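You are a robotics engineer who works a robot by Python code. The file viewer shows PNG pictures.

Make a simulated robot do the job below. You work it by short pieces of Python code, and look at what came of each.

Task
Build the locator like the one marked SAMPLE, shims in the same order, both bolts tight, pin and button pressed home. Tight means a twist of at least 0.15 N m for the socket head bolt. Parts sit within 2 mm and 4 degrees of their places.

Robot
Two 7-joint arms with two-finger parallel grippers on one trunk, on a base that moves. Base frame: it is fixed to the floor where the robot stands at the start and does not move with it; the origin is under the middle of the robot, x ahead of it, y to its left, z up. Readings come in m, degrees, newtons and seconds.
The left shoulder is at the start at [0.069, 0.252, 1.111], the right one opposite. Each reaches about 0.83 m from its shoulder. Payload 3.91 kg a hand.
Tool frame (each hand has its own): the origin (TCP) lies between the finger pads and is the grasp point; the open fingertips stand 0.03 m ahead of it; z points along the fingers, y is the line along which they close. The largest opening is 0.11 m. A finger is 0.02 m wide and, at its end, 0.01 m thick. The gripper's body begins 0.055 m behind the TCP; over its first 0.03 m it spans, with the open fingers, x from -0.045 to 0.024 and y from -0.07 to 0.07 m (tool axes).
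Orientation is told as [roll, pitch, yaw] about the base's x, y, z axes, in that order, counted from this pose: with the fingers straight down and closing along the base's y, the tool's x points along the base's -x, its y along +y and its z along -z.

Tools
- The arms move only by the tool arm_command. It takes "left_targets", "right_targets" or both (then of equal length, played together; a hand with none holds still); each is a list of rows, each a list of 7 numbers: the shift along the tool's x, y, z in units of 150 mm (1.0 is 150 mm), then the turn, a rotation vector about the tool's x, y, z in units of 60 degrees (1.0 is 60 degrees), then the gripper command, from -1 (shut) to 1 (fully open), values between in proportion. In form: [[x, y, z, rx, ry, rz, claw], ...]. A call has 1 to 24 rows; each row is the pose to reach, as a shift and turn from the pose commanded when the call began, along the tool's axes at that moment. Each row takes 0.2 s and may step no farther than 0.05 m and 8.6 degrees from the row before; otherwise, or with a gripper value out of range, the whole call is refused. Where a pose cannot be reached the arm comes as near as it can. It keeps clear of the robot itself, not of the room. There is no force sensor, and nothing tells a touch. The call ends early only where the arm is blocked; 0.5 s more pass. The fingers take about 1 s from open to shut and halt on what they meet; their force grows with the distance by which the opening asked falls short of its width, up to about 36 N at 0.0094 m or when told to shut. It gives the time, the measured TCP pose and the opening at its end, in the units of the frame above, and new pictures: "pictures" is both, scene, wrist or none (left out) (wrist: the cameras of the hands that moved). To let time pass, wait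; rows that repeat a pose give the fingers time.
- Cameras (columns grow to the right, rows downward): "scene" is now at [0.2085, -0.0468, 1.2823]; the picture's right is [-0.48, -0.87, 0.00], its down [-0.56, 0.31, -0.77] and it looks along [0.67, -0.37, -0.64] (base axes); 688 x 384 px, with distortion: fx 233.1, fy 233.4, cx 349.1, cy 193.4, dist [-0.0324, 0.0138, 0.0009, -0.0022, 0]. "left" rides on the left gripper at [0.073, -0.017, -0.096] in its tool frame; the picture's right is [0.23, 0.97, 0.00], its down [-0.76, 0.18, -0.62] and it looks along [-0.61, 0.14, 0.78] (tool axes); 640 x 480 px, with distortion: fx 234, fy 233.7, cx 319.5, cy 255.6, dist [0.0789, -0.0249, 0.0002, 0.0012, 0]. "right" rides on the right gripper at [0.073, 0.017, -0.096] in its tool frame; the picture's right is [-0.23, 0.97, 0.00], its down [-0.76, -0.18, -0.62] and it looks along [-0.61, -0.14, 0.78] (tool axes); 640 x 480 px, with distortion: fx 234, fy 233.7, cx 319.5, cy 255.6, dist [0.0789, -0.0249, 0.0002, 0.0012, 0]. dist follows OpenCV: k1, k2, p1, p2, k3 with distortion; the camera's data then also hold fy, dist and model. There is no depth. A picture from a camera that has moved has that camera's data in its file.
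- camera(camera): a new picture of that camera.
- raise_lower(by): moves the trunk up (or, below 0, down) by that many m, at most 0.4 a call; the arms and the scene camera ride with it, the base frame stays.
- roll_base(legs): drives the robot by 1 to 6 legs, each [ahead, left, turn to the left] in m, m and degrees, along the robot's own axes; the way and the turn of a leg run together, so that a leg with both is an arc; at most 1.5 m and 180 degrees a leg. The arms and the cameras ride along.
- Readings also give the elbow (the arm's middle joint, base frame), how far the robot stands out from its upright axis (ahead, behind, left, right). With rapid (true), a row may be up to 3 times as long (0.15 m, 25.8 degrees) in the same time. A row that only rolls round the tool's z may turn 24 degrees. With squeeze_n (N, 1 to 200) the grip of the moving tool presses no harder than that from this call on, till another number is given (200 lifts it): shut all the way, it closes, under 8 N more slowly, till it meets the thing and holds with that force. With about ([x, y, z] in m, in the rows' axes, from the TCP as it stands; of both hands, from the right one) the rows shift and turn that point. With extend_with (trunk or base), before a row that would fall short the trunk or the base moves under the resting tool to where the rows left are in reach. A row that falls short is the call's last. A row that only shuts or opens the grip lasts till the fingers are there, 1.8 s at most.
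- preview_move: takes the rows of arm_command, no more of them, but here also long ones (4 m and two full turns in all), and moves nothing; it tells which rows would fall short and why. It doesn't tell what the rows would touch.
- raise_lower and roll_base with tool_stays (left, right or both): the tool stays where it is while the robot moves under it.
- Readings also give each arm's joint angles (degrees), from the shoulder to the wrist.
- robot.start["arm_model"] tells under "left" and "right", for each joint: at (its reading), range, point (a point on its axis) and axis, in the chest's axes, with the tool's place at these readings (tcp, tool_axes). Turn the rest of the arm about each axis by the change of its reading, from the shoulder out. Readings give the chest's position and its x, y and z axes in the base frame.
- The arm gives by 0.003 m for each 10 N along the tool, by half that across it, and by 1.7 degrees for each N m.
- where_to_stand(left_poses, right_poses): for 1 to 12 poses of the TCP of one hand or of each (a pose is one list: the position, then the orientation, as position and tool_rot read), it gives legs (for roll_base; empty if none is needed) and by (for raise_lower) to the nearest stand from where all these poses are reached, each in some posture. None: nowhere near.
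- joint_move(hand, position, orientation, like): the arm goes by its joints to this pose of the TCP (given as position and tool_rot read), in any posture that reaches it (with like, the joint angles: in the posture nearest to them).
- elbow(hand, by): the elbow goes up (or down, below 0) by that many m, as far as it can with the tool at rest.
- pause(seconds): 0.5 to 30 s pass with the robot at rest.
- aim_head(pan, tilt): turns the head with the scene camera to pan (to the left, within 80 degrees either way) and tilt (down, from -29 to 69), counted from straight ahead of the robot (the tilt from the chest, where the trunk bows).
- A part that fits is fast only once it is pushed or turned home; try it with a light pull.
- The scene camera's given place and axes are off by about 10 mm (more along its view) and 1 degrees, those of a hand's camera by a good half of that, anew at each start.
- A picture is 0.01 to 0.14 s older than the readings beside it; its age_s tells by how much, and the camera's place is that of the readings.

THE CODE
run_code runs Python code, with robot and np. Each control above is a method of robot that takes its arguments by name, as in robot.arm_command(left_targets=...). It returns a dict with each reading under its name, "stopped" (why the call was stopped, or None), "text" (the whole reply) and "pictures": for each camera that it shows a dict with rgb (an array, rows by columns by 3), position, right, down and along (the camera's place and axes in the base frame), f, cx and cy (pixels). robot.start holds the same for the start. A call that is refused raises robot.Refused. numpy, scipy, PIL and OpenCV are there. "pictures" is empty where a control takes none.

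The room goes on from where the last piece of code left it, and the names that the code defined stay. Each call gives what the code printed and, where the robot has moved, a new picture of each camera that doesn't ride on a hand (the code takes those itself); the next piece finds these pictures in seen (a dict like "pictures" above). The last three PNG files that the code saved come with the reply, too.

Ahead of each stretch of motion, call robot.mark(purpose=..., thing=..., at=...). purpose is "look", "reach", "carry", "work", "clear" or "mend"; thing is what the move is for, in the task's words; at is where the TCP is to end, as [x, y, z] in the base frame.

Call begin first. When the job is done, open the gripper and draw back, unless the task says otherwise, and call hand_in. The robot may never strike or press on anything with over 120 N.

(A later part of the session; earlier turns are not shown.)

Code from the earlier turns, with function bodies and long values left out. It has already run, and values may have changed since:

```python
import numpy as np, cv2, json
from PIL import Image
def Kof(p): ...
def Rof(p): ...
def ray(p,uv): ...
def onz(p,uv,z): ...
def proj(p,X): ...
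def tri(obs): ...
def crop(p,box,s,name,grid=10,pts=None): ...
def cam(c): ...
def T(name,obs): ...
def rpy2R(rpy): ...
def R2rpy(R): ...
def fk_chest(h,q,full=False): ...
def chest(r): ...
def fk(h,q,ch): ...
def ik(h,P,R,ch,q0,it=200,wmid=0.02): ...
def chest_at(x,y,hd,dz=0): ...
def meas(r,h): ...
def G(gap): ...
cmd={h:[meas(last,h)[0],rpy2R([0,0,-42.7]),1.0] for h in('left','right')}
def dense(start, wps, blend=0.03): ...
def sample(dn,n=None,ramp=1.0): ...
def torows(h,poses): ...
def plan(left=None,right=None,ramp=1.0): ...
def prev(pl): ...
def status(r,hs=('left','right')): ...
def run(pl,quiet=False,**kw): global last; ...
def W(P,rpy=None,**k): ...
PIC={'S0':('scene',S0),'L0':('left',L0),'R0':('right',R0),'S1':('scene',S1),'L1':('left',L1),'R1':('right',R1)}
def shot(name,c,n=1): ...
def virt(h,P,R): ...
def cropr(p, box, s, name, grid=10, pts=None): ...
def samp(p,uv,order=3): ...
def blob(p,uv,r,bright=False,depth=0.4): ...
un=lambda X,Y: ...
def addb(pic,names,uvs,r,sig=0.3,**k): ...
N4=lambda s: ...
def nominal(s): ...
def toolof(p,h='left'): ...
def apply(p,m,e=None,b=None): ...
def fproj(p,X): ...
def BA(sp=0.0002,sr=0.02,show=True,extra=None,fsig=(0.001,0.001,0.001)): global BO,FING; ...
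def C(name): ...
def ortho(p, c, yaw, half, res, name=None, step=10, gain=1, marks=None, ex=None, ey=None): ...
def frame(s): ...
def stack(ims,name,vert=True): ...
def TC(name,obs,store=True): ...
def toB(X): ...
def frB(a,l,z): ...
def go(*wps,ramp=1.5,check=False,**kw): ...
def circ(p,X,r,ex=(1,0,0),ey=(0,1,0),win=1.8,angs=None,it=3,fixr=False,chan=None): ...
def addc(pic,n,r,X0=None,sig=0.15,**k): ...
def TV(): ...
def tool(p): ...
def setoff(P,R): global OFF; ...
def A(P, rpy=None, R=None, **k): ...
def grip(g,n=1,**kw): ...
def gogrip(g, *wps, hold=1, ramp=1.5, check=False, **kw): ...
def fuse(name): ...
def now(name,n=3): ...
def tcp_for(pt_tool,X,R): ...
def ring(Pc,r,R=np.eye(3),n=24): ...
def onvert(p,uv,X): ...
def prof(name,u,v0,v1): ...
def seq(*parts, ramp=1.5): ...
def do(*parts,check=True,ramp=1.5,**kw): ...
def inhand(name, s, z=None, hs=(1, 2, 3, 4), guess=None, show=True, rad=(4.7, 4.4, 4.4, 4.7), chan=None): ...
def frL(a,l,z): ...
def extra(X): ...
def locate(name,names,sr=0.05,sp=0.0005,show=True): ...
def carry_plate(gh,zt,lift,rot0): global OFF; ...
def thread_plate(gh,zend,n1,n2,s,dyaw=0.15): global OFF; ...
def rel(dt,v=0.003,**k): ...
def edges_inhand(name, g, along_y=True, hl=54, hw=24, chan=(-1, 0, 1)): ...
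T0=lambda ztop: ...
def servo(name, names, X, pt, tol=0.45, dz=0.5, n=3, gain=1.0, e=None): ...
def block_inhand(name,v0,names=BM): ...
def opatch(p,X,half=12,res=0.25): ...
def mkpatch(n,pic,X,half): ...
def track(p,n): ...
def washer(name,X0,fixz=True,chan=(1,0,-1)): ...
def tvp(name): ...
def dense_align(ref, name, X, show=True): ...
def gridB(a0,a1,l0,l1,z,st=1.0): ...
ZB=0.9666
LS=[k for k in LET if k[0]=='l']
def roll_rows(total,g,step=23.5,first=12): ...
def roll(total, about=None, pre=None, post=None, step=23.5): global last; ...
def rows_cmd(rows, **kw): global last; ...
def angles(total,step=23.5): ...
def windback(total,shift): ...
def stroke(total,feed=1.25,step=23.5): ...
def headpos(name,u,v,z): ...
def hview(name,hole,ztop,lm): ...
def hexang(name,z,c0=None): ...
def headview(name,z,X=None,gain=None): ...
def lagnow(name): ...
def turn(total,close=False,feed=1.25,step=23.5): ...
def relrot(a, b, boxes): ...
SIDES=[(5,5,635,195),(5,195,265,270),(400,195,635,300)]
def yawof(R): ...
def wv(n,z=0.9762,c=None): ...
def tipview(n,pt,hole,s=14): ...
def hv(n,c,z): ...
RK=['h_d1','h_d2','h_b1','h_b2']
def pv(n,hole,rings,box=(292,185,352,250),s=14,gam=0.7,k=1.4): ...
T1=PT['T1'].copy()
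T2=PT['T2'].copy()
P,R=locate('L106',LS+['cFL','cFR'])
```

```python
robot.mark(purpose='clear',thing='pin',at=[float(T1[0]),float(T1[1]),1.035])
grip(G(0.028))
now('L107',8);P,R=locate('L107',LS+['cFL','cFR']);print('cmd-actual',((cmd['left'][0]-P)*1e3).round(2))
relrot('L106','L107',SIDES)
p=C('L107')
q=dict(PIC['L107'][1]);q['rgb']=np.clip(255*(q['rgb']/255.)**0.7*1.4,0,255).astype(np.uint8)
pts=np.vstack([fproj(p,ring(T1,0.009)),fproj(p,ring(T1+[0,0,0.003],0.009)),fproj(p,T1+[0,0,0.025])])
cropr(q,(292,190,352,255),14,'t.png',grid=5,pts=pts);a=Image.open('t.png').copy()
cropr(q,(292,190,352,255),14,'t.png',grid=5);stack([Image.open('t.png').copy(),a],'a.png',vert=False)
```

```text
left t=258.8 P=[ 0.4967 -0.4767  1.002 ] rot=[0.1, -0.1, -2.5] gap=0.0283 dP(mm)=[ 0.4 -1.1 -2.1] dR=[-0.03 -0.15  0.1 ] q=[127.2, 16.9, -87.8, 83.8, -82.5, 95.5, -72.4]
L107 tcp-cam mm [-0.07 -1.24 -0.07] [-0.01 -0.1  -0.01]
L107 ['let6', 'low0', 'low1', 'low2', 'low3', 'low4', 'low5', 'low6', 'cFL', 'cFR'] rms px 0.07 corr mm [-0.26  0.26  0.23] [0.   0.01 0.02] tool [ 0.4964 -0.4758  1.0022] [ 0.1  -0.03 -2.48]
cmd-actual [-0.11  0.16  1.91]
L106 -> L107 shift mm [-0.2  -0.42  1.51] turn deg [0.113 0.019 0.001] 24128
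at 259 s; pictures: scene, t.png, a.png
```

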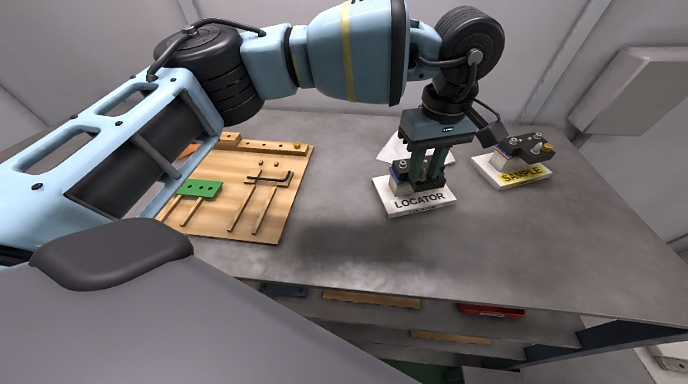

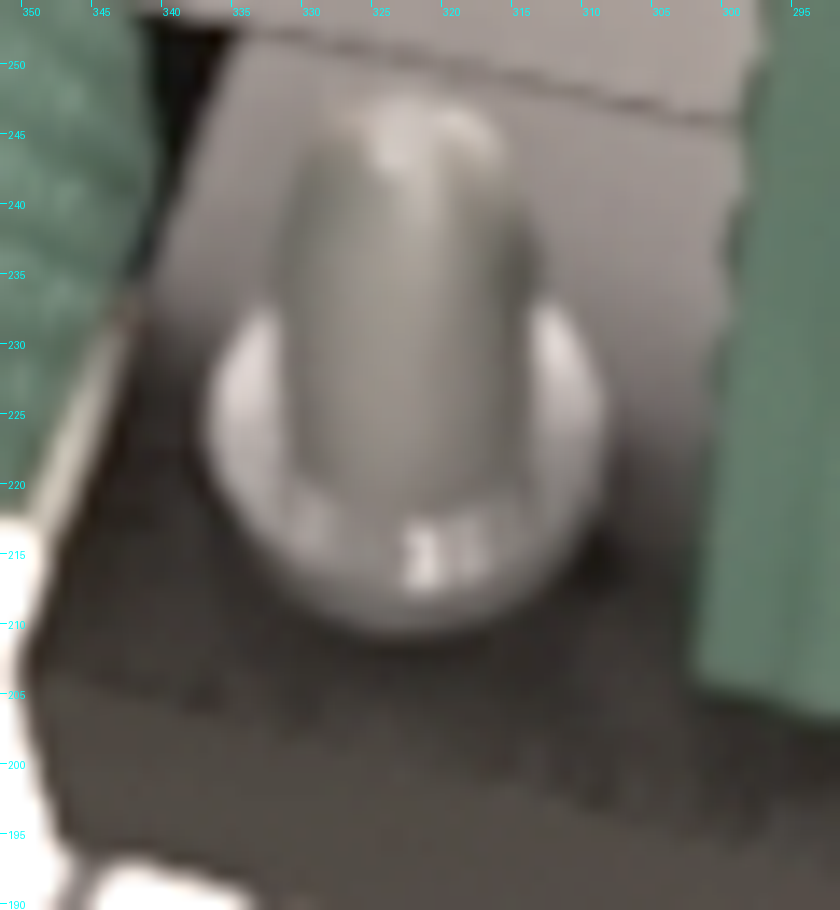

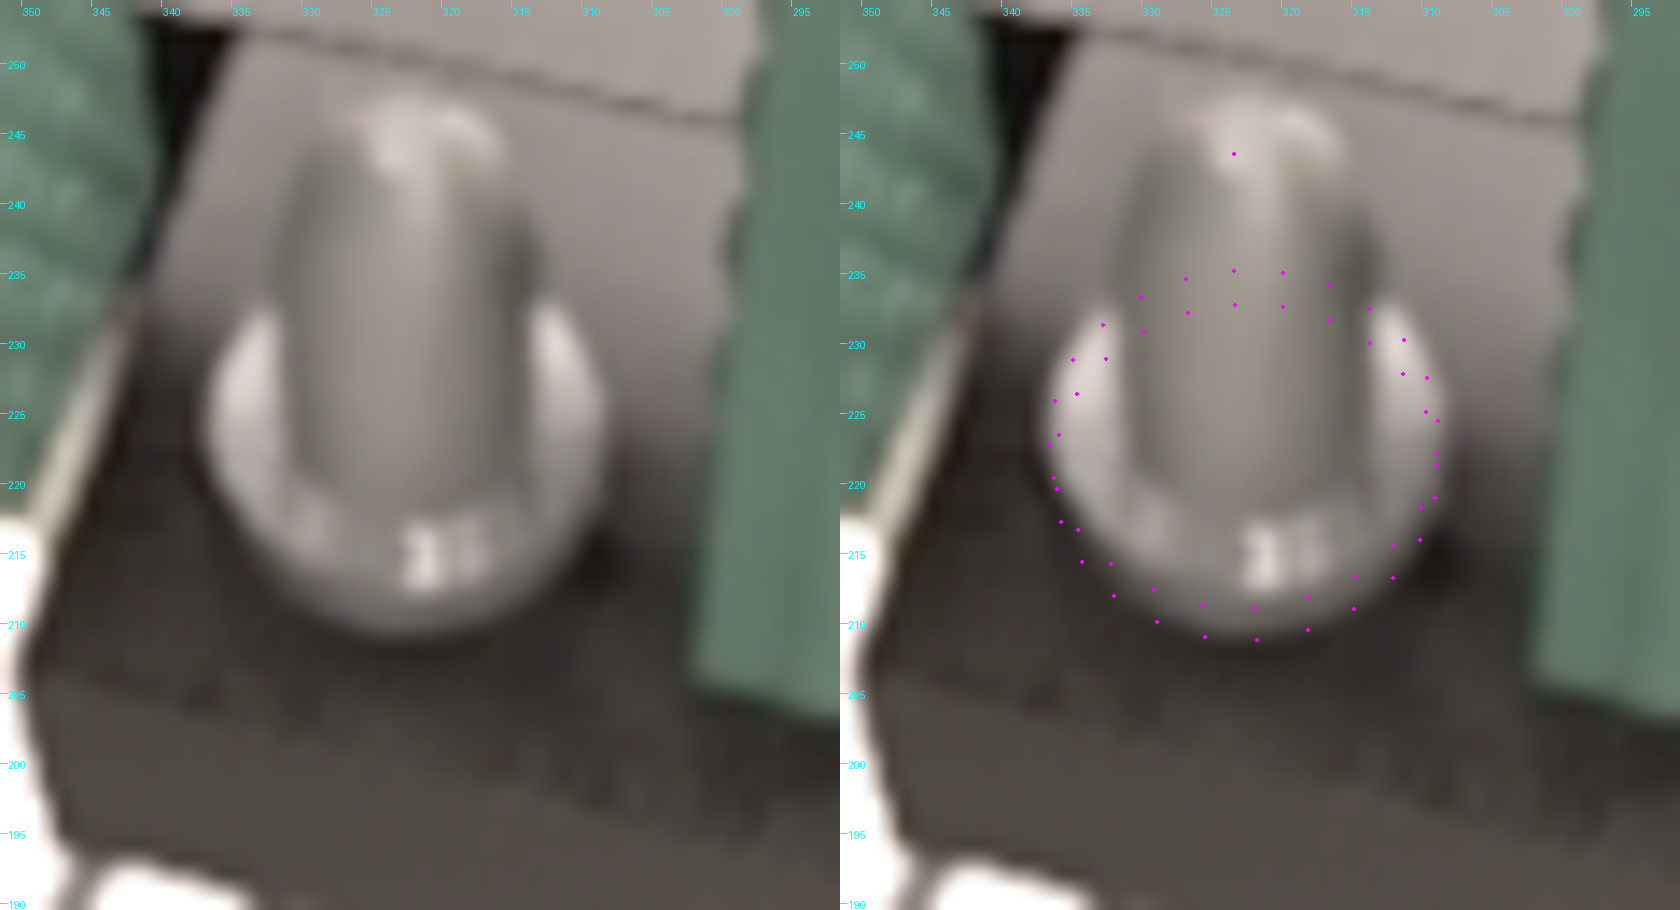

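```python
Xbt=np.array([0.7512,-0.2668,0.915])
robot.mark(purpose='reach',thing='button',at=[0.7512,-0.2668,0.938])
c=cmd['left'][0];Ph=Xbt+[0,0,0.0365]
go(W(c+[0,0,0.04],[0,0,2],v=0.02,b=0.012),W(Ph+[-0.02,-0.018,0.07],[0,0,62],b=0.04),W(Ph+[0,0,0.02],[0,0,66],v=0.025,b=0.012),W(Ph,[0,0,66],v=0.010),check=True)
now('L108',6);P,R=locate('L108',RK+N4('grn'));p=C('L108')
X,r_,e=circ(p,Xbt,8.5,win=2.0);print('button',X.round(4),round(2*r_,2),round(e,2),(R.T@(X-P)*1e3).round(2),'cmd-actual',((cmd['left'][0]-P)*1e3).round(2))
a=fproj(p,Xbt)[0]
pts=np.vstack([fproj(p,ring(X,0.009)),fproj(p,ring(X-[0,0,0.01],0.009))])
cropr(PIC['L108'][1],(a[0]-30,a[1]-30,a[0]+30,a[1]+30),14,'a.png',grid=5,pts=pts)
Image.fromarray(PIC['L108'][1]['rgb']).rotate(180).resize((1280,960),Image.BICUBIC).save('b.png')
```

```text
16 rows: every row is in reach
left t=262.9 P=[ 0.7498 -0.2673  0.9494] rot=[0.0, 0.1, 66.3] gap=0.0283 dP(mm)=[-1.4 -0.5 -2.1] dR=[-0.09  0.04  0.3 ] q=[124.4, 51.7, -92.8, 80.0, -87.0, 91.8, -42.9]
L108 tcp-cam mm [0.43 1.15 0.72] [-0.13 -0.01 -0.01]
L108 ['h_d2'] rms px 0.01 corr mm [ 0.17 -0.13 -0.09] [-0.01 -0.   -0.01] tool [ 0.7506 -0.2675  0.9497] [-0.09  0.11 66.29]
button [ 0.7511 -0.2654  0.915 ] 17.04 0.33 [-2.18  0.49 34.66] cmd-actual [0.6  0.67 1.83]
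at 263 s; pictures: scene, a.png, b.png
```

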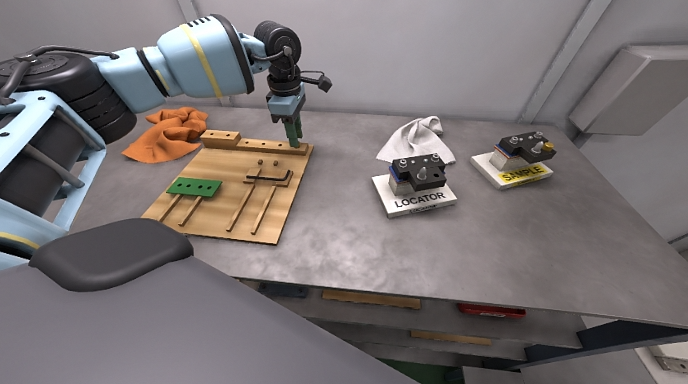

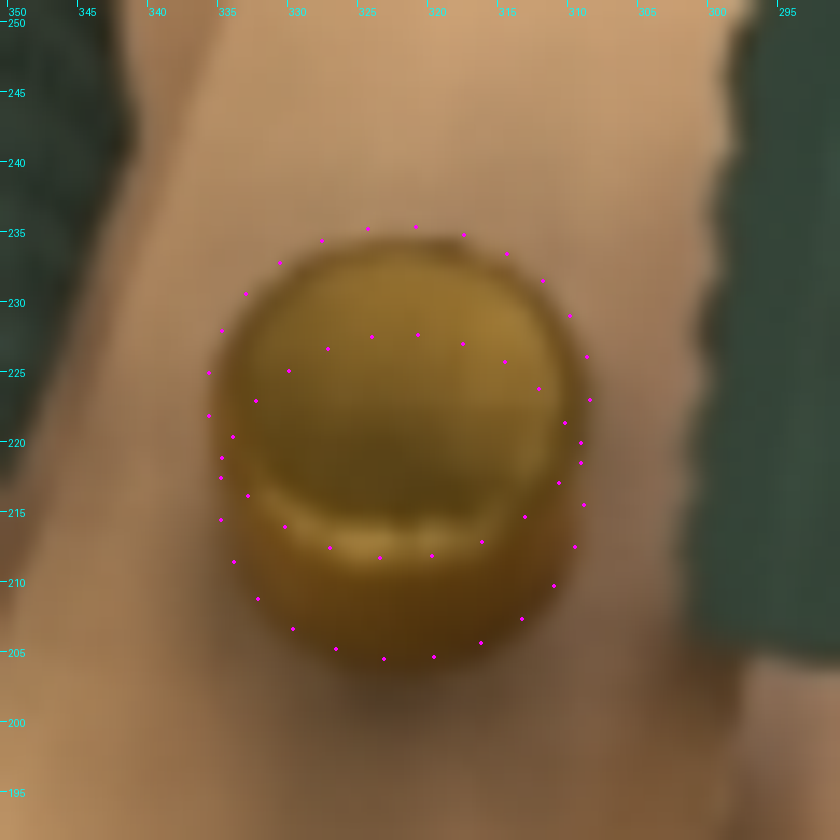

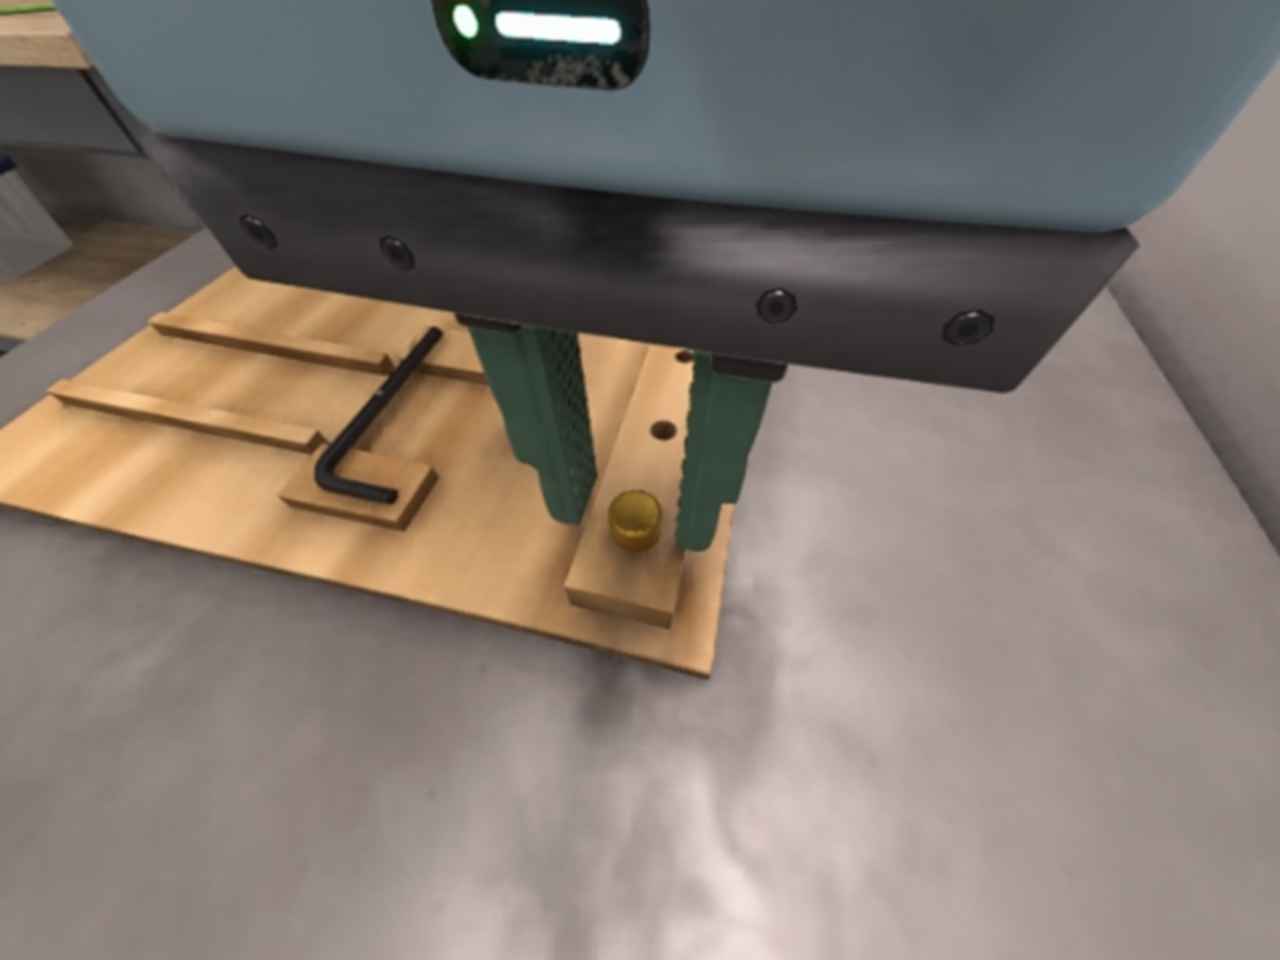

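```python
do([rel([-1.2,0.35,4],v=0.005,b=0.002),rel([-1.55,0.4,11.3],v=0.005)],('g',-1),check=False)
now('L109',6);P,R=locate('L109',RK);p=C('L109');Xb=np.array([0.7510,-0.2657,0.915]);print((R.T@(Xb-P)*1e3).round(2),'cmd-actual',((cmd['left'][0]-P)*1e3).round(2))
relrot('L108','L109',SIDES) if False else None
zt=(R.T@(Xb-P))[2]
stack([pv('L109',None,[],k=1.2),pv('L109',None,[([0,0,zt],0.009),([0,0,zt+0.01],0.009)],k=1.2)],'a.png',vert=False)
```

```text
left t=264.4 P=[ 0.7509 -0.264   0.9386] rot=[0.0, 0.0, 66.3] gap=0.0165 dP(mm)=[-0.6  1.2 -1.6] dR=[0.  0.  0.3] q=[123.4, 52.2, -93.0, 80.5, -87.6, 90.7, -42.9]
L109 tcp-cam mm [-1.78  0.78 -0.08] [-0.13 -0.03 -0.02]
no landmarks
[ 0.62 -0.35 23.56] cmd-actual [ 0.57 -0.25  1.64]
at 264 s; pictures: scene, t.png, a.png
```

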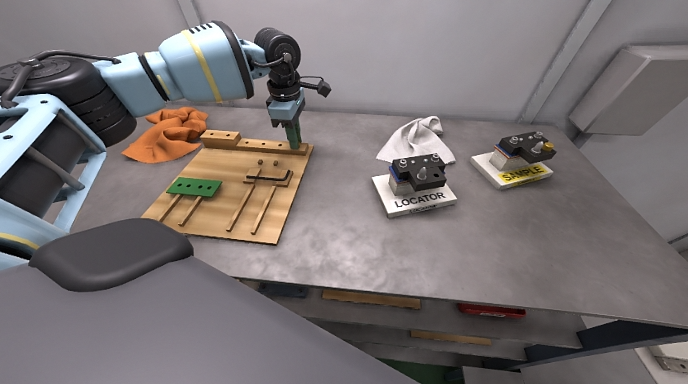

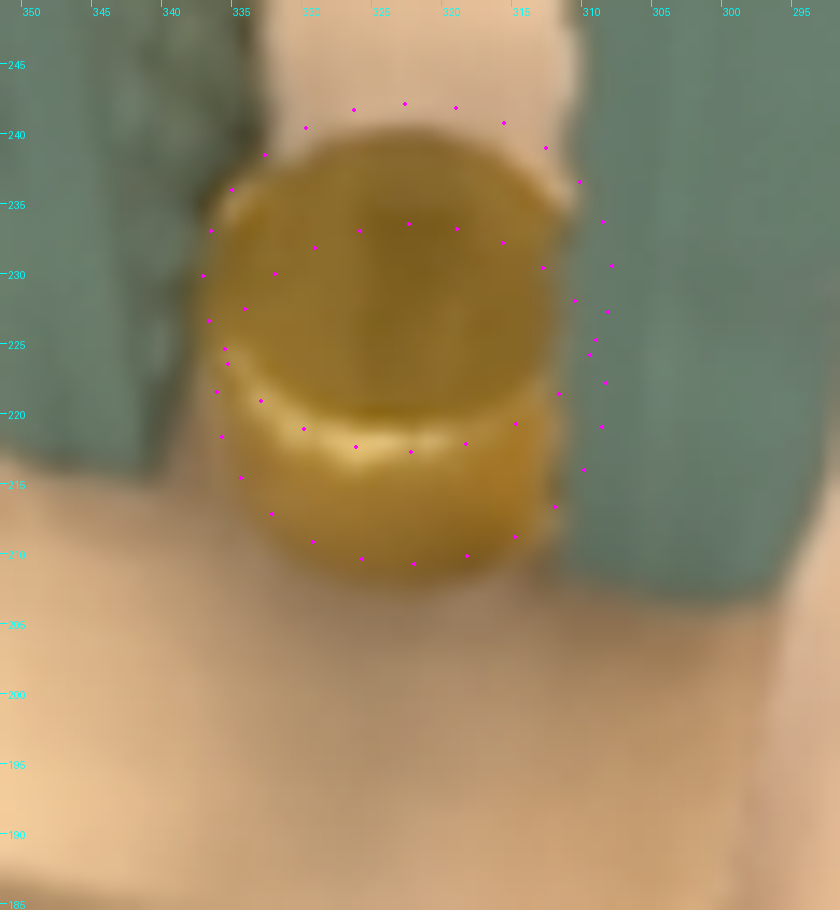

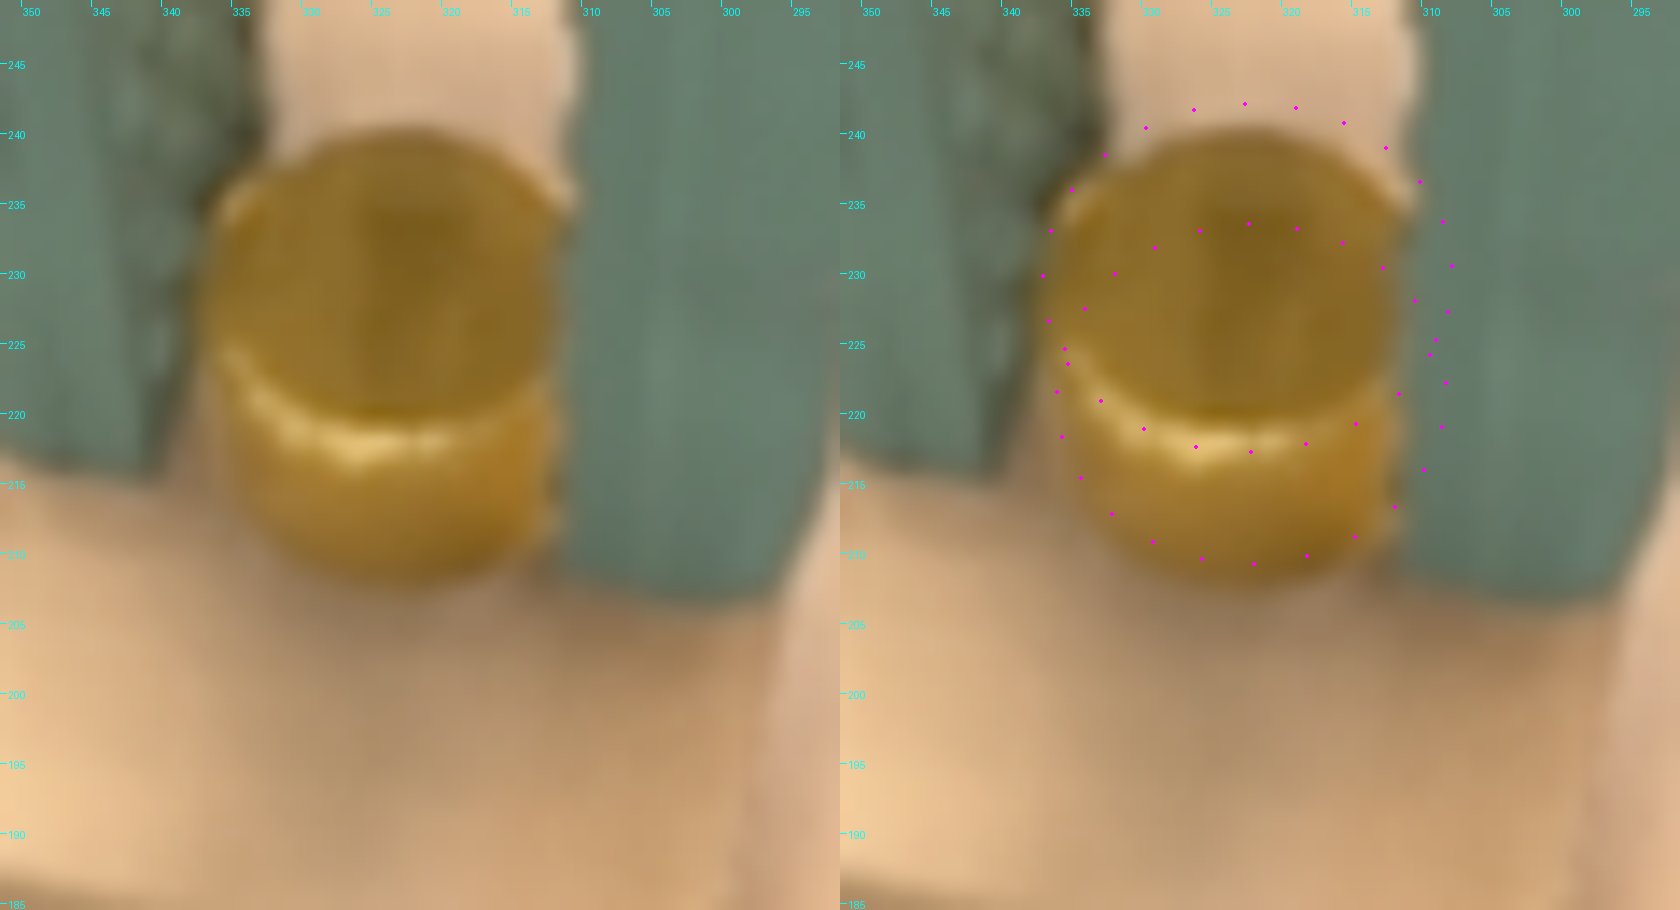

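```python
Ph=T2+[0,0,0.060]
robot.mark(purpose='carry',thing='button',at=[float(T2[0]),float(T2[1]),float(ZB+0.0345)])
c=cmd['left'][0]
go(W(c+[0,0,0.028],[0,0,66],v=0.014,b=0.006),W([0.72,-0.297,1.03],[0,0,70],b=0.03),W(Ph+[0.018,0.010,0.036],[0,0,86],b=0.02),W(Ph+[0,0,0.016],[0,0,87.4],v=0.02,b=0.008),W(Ph,[0,0,87.4],v=0.008),check=True)
now('L110',8);P,R=locate('L110',LS);setoff(P,R)
print('hole in tool',(R.T@(T2-P)*1e3).round(2))
Image.fromarray(PIC['L110'][1]['rgb']).rotate(180).resize((1280,960),Image.BICUBIC).save('b.png')
ptu=np.array([0.0006,0.0001,0.0464])
stack([pv('L110',None,[]),pv('L110',T2,[([ptu[0],ptu[1],0.0344],0.009),(ptu,0.004)])],'a.png',vert=False)
```

```text
16 rows: every row is in reach
left t=268.0 P=[ 0.4948 -0.5065  1.0249] rot=[-0.2, 0.4, 87.4] gap=0.0165 dP(mm)=[-0.4  0.6 -1.7] dR=[-0.41 -0.18  0.  ] q=[131.3, 11.1, -90.1, 74.1, -79.2, 95.1, 13.5]
L110 tcp-cam mm [-1.26 -0.37  0.57] [ 0.18  0.07 -0.04]
L110 ['let5', 'let6', 'low5', 'low6'] rms px 0.02 corr mm [ 0.17 -0.08 -0.06] [-0.   -0.01 -0.  ] tool [ 0.4948 -0.5072  1.0251] [-0.09  0.36 87.37]
offset cmd-actual mm [0.47 0.12 1.47] [0.36 0.07 0.03]
hole in tool [-0.5  -0.38 58.53]
at 268 s; pictures: scene, b.png, t.png, a.png
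```

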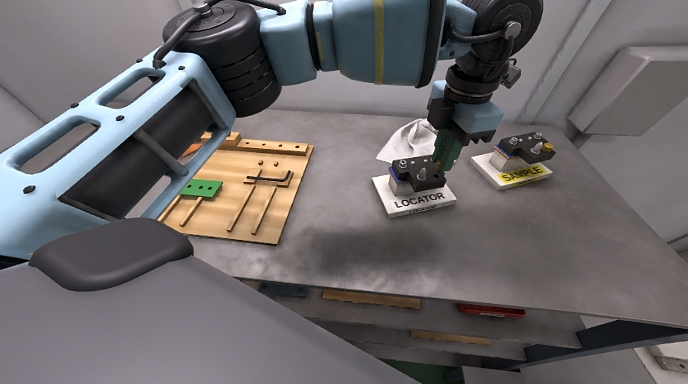

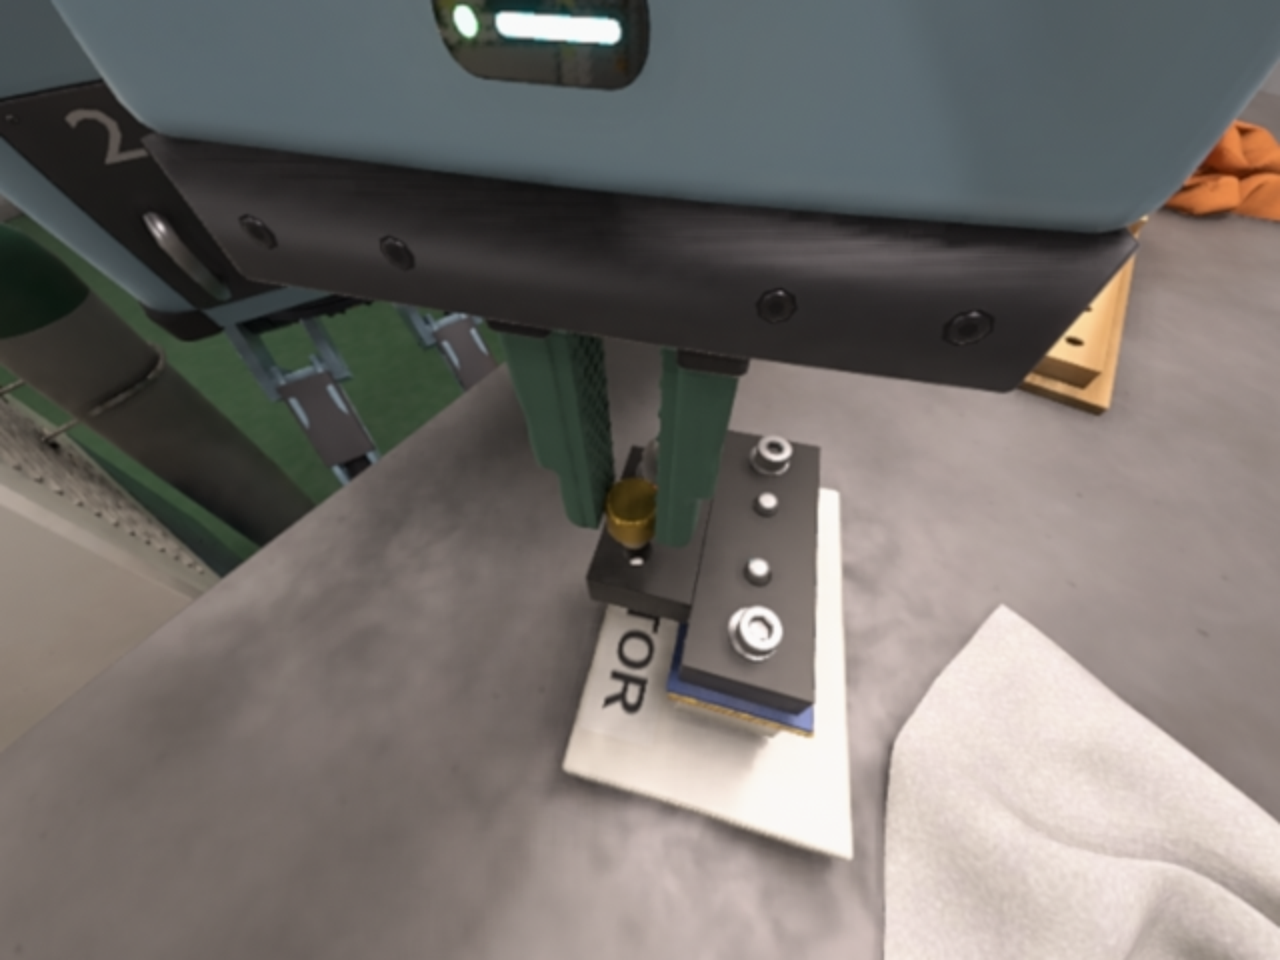

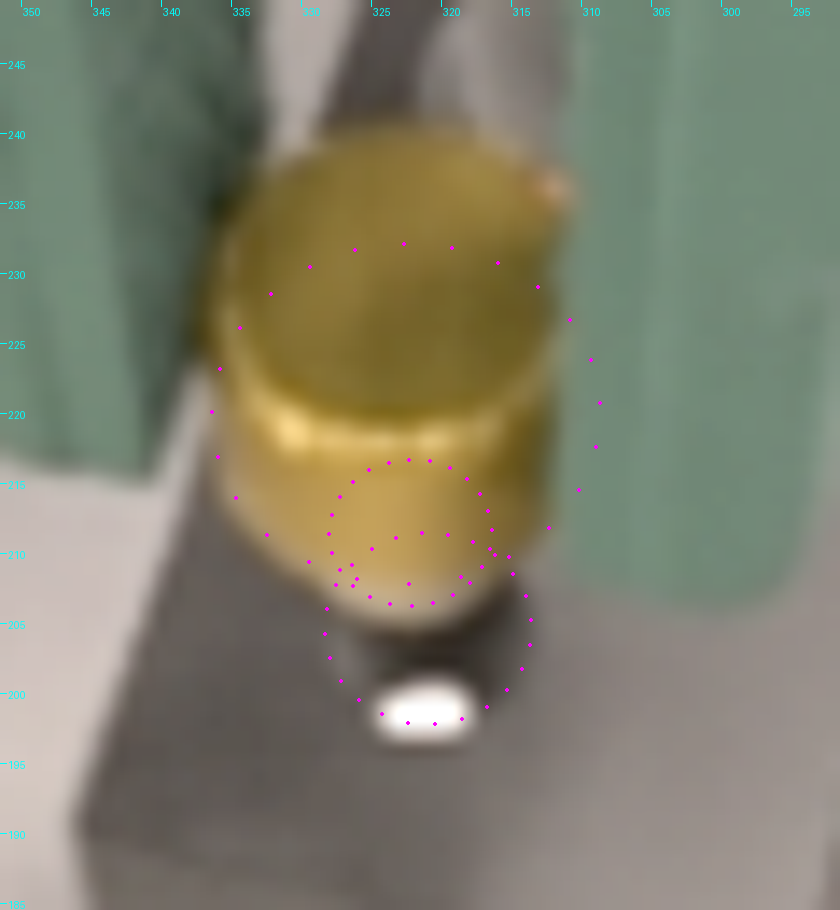

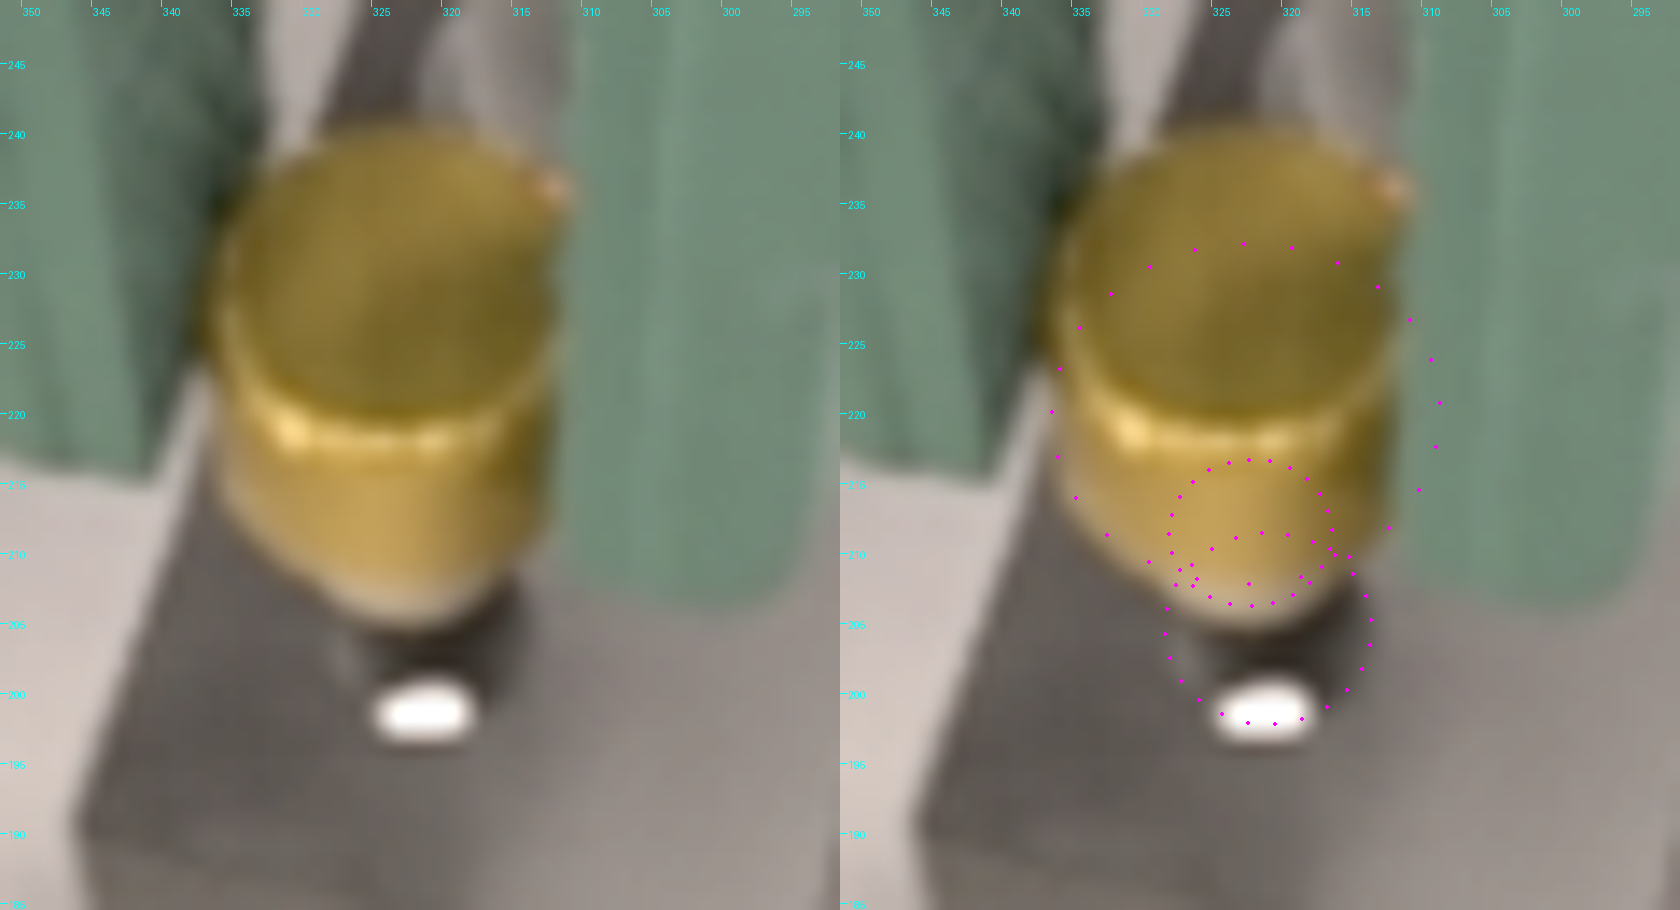

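```python
ptu=np.array([0.0015,0.0001,0.0456]);T2b=T2+[0,-0.0003,0]
w=rel([-1.25,-0.3,9.3],v=0.004);w['R']=rpy2R([0.05,-0.2,87.4])
go(w)
now('L111',8);P,R=locate('L111',LS);setoff(P,R)
print('hole - tip',((R.T@(T2b-P)-ptu)*1e3).round(2))
stack([pv('L111',None,[]),pv('L111',T2b,[(ptu,0.004)])],'a.png',vert=False)
```

```text
left t=269.0 P=[ 0.4968 -0.5049  1.0151] rot=[-0.2, -0.2, 87.4] gap=0.0165 dP(mm)=[ 1.2  1.  -2.2] dR=[-0.01 -0.25 -0.  ] q=[130.5, 11.3, -90.7, 74.7, -79.7, 94.7, 13.7]
L111 tcp-cam mm [-1.12 -0.92 -0.79] [ 0.09  0.06 -0.02]
L111 ['let5', 'let6', 'low5', 'low6'] rms px 0.04 corr mm [-0.37  0.05 -0.01] [ 0.    0.01 -0.  ] tool [ 0.4959 -0.5054  1.0147] [-0.13 -0.24 87.39]
offset cmd-actual mm [-0.34 -0.47  2.61] [-0.03  0.18  0.01]
hole - tip [0.73 0.61 2.48]
at 269 s; pictures: scene, t.png, a.png
```

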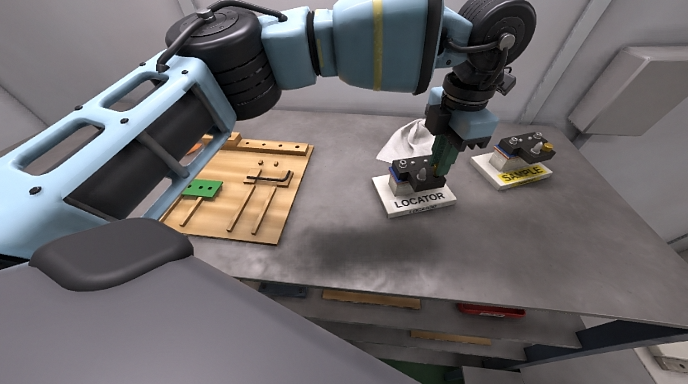

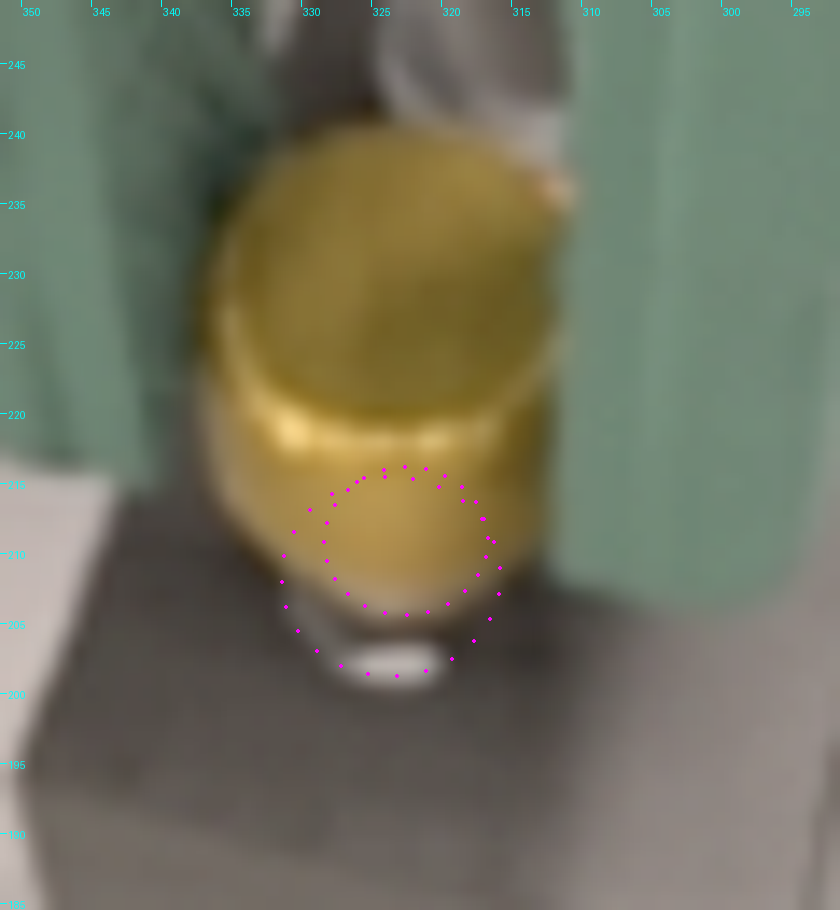

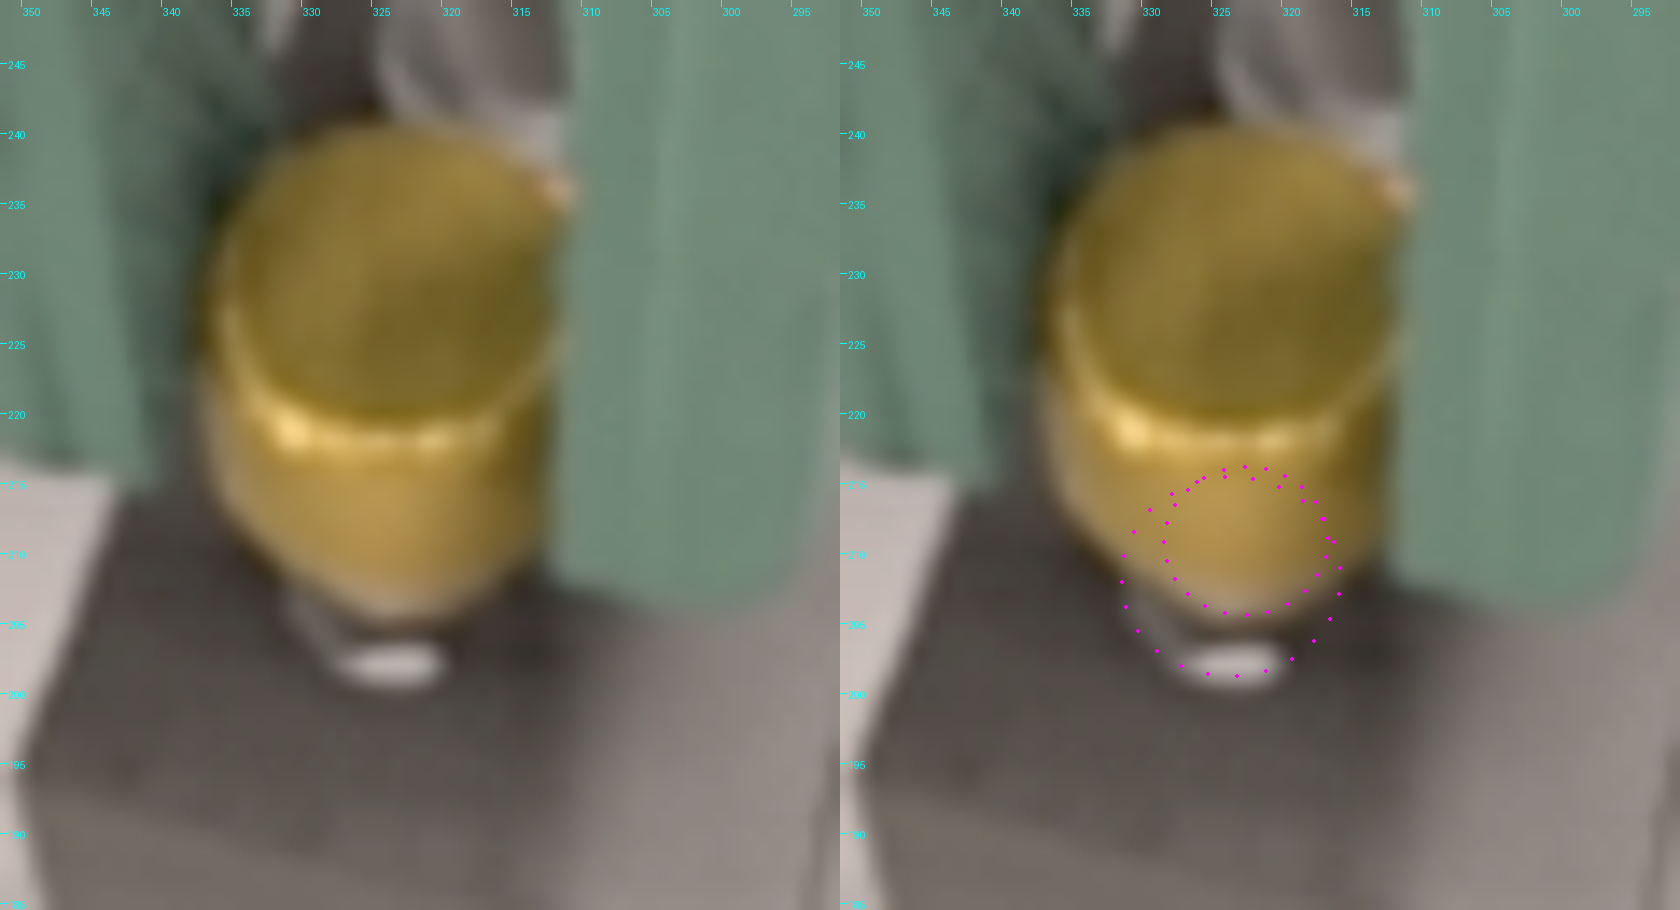

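```python
go(rel([0.42,0.33,0.6],v=0.002),ramp=0.5)
now('L112',8);P,R=locate('L112',LS);setoff(P,R)
print('hole - tip',((R.T@(T2b-P)-ptu)*1e3).round(2))
stack([pv('L112',None,[]),pv('L112',T2b,[(ptu,0.004)])],'a.png',vert=False)
```

```text
left t=269.5 P=[ 0.4932 -0.5068  1.0145] rot=[-0.2, -0.2, 87.3] gap=0.0165 dP(mm)=[-2.  -0.5 -2.2] dR=[-0.01 -0.25 -0.1 ] q=[130.5, 11.2, -90.7, 74.7, -79.7, 94.7, 13.8]
L112 tcp-cam mm [0.5  0.44 0.61] [ 0.08  0.07 -0.07]
L112 ['let5', 'let6', 'low5', 'low6'] rms px 0.03 corr mm [ 1.22  0.48 -0.02] [ 0.01 -0.02 -0.01] tool [ 0.4947 -0.5061  1.0148] [-0.17 -0.26 87.25]
offset cmd-actual mm [ 0.55 -0.2   1.9 ] [-0.05  0.22  0.15]
hole - tip [ 0.02 -0.57  2.6 ]
at 270 s; pictures: scene, t.png, a.png
```

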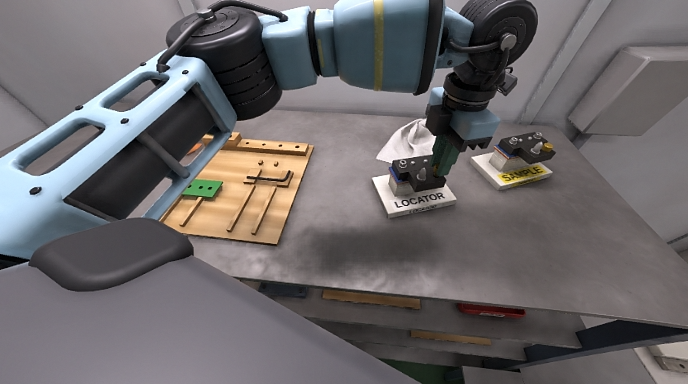

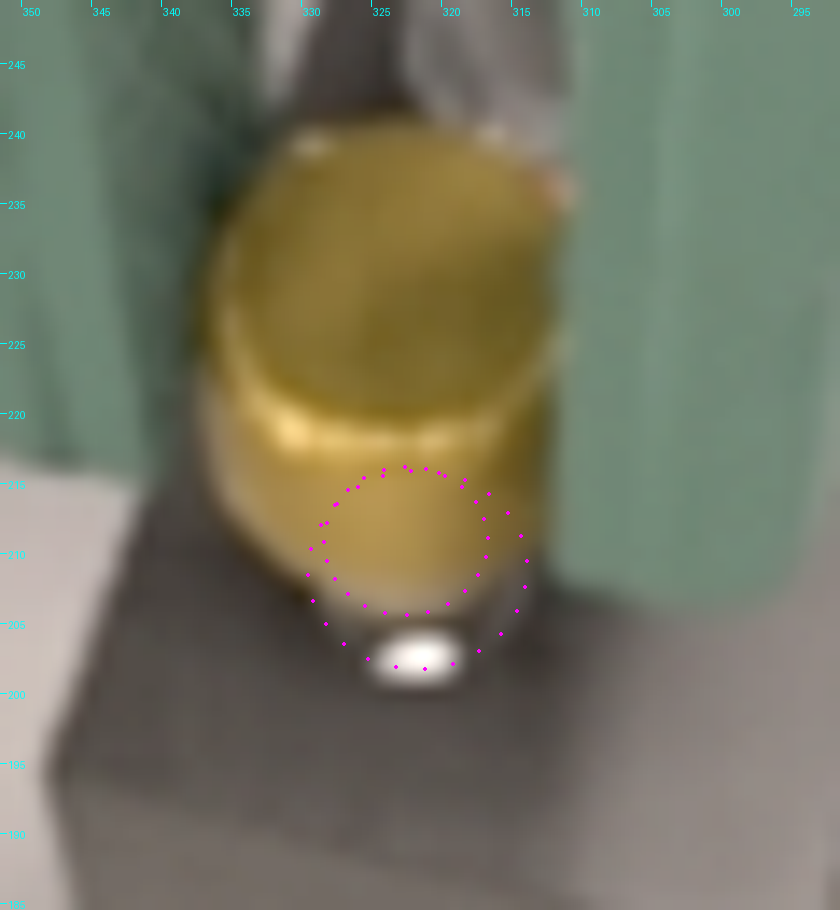

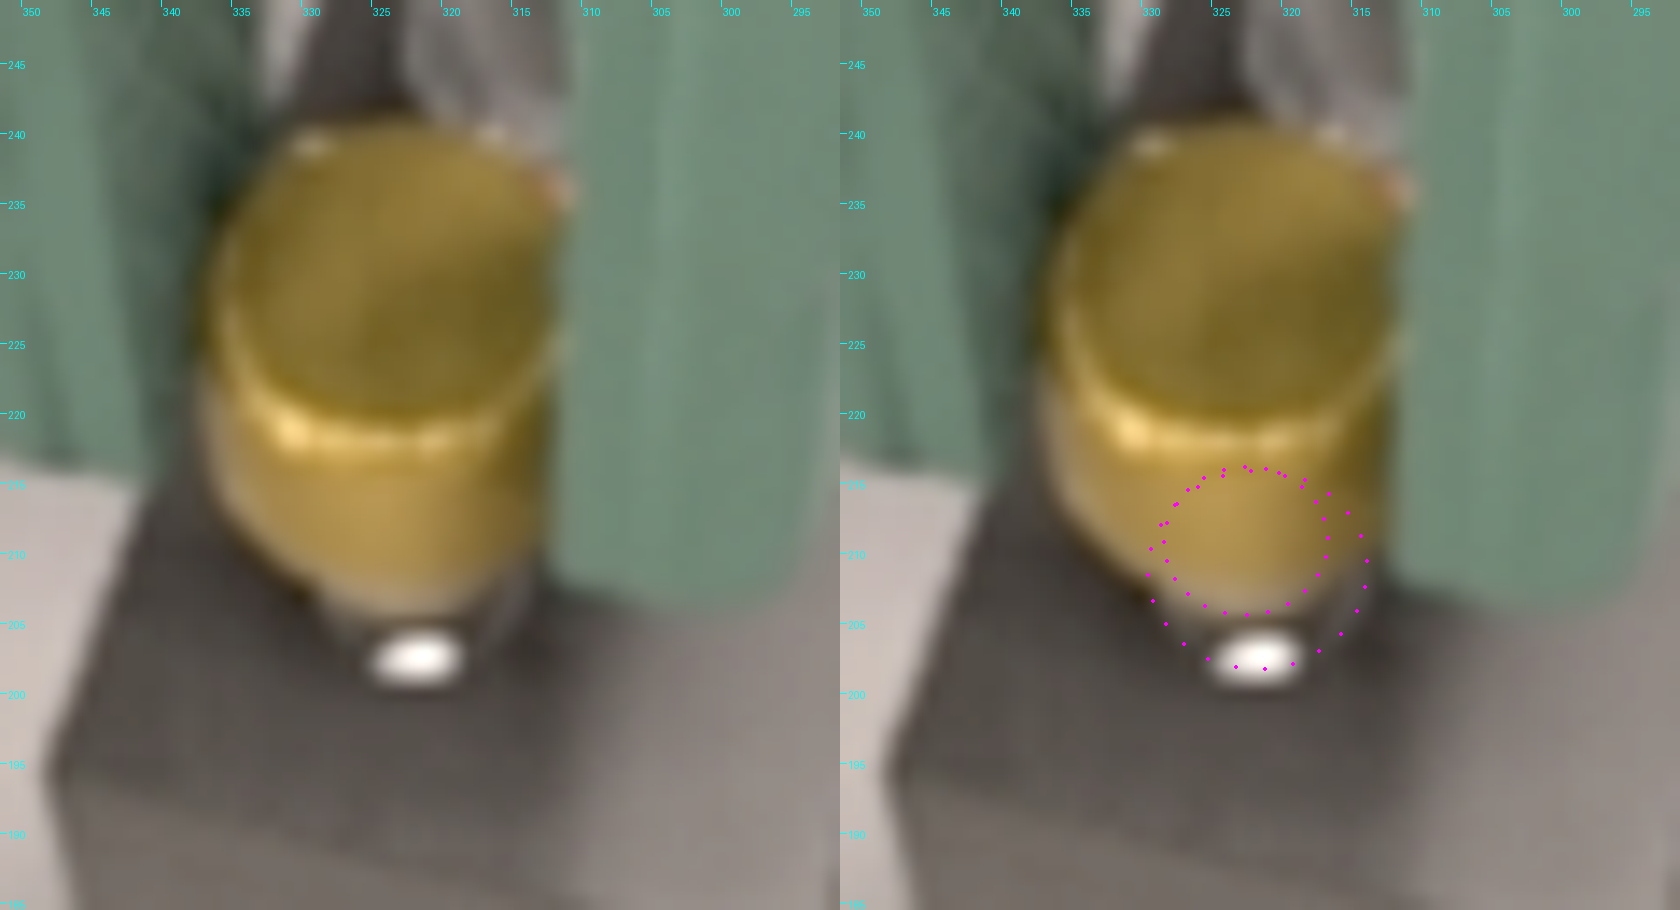

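```python
robot.mark(purpose='work',thing='button (press home)',at=[float(T2[0]),float(T2[1]),float(ZB+0.0345)])
go(rel([0.05,-0.15,1.2],v=0.002,b=0),rel([0.05,-0.15,7.2],v=0.0025),ramp=1.0)
now('L113',8);P,R=locate('L113',LS);print('cmd-actual',((cmd['left'][0]-P)*1e3).round(2))
print('hole - tip',((R.T@(T2b-P)-ptu)*1e3).round(2))
stack([pv('L112',None,[]),pv('L113',None,[])],'a.png',vert=False)
```

```text
left t=270.7 P=[ 0.4953 -0.5071  1.01  ] rot=[-0.3, -0.1, 87.3] gap=0.0165 dP(mm)=[-0.1 -0.8  0.5] dR=[-0.12 -0.35 -0.1 ] q=[130.0, 11.3, -90.9, 74.9, -80.1, 94.2, 13.8]
L113 tcp-cam mm [ 1.55 -0.77 -2.06] [ 0.05  0.07 -0.03]
L113 ['let5', 'let6', 'low5', 'low6'] rms px 0.02 corr mm [0.15 0.27 0.09] [ 0.01 -0.   -0.  ] tool [ 0.4951 -0.506   1.0091] [-0.27 -0.16 87.28]
cmd-actual [ 0.27 -0.27  0.43]
hole - tip [-0.02 -0.09 -3.13]
at 271 s; pictures: scene, t.png, a.png
```

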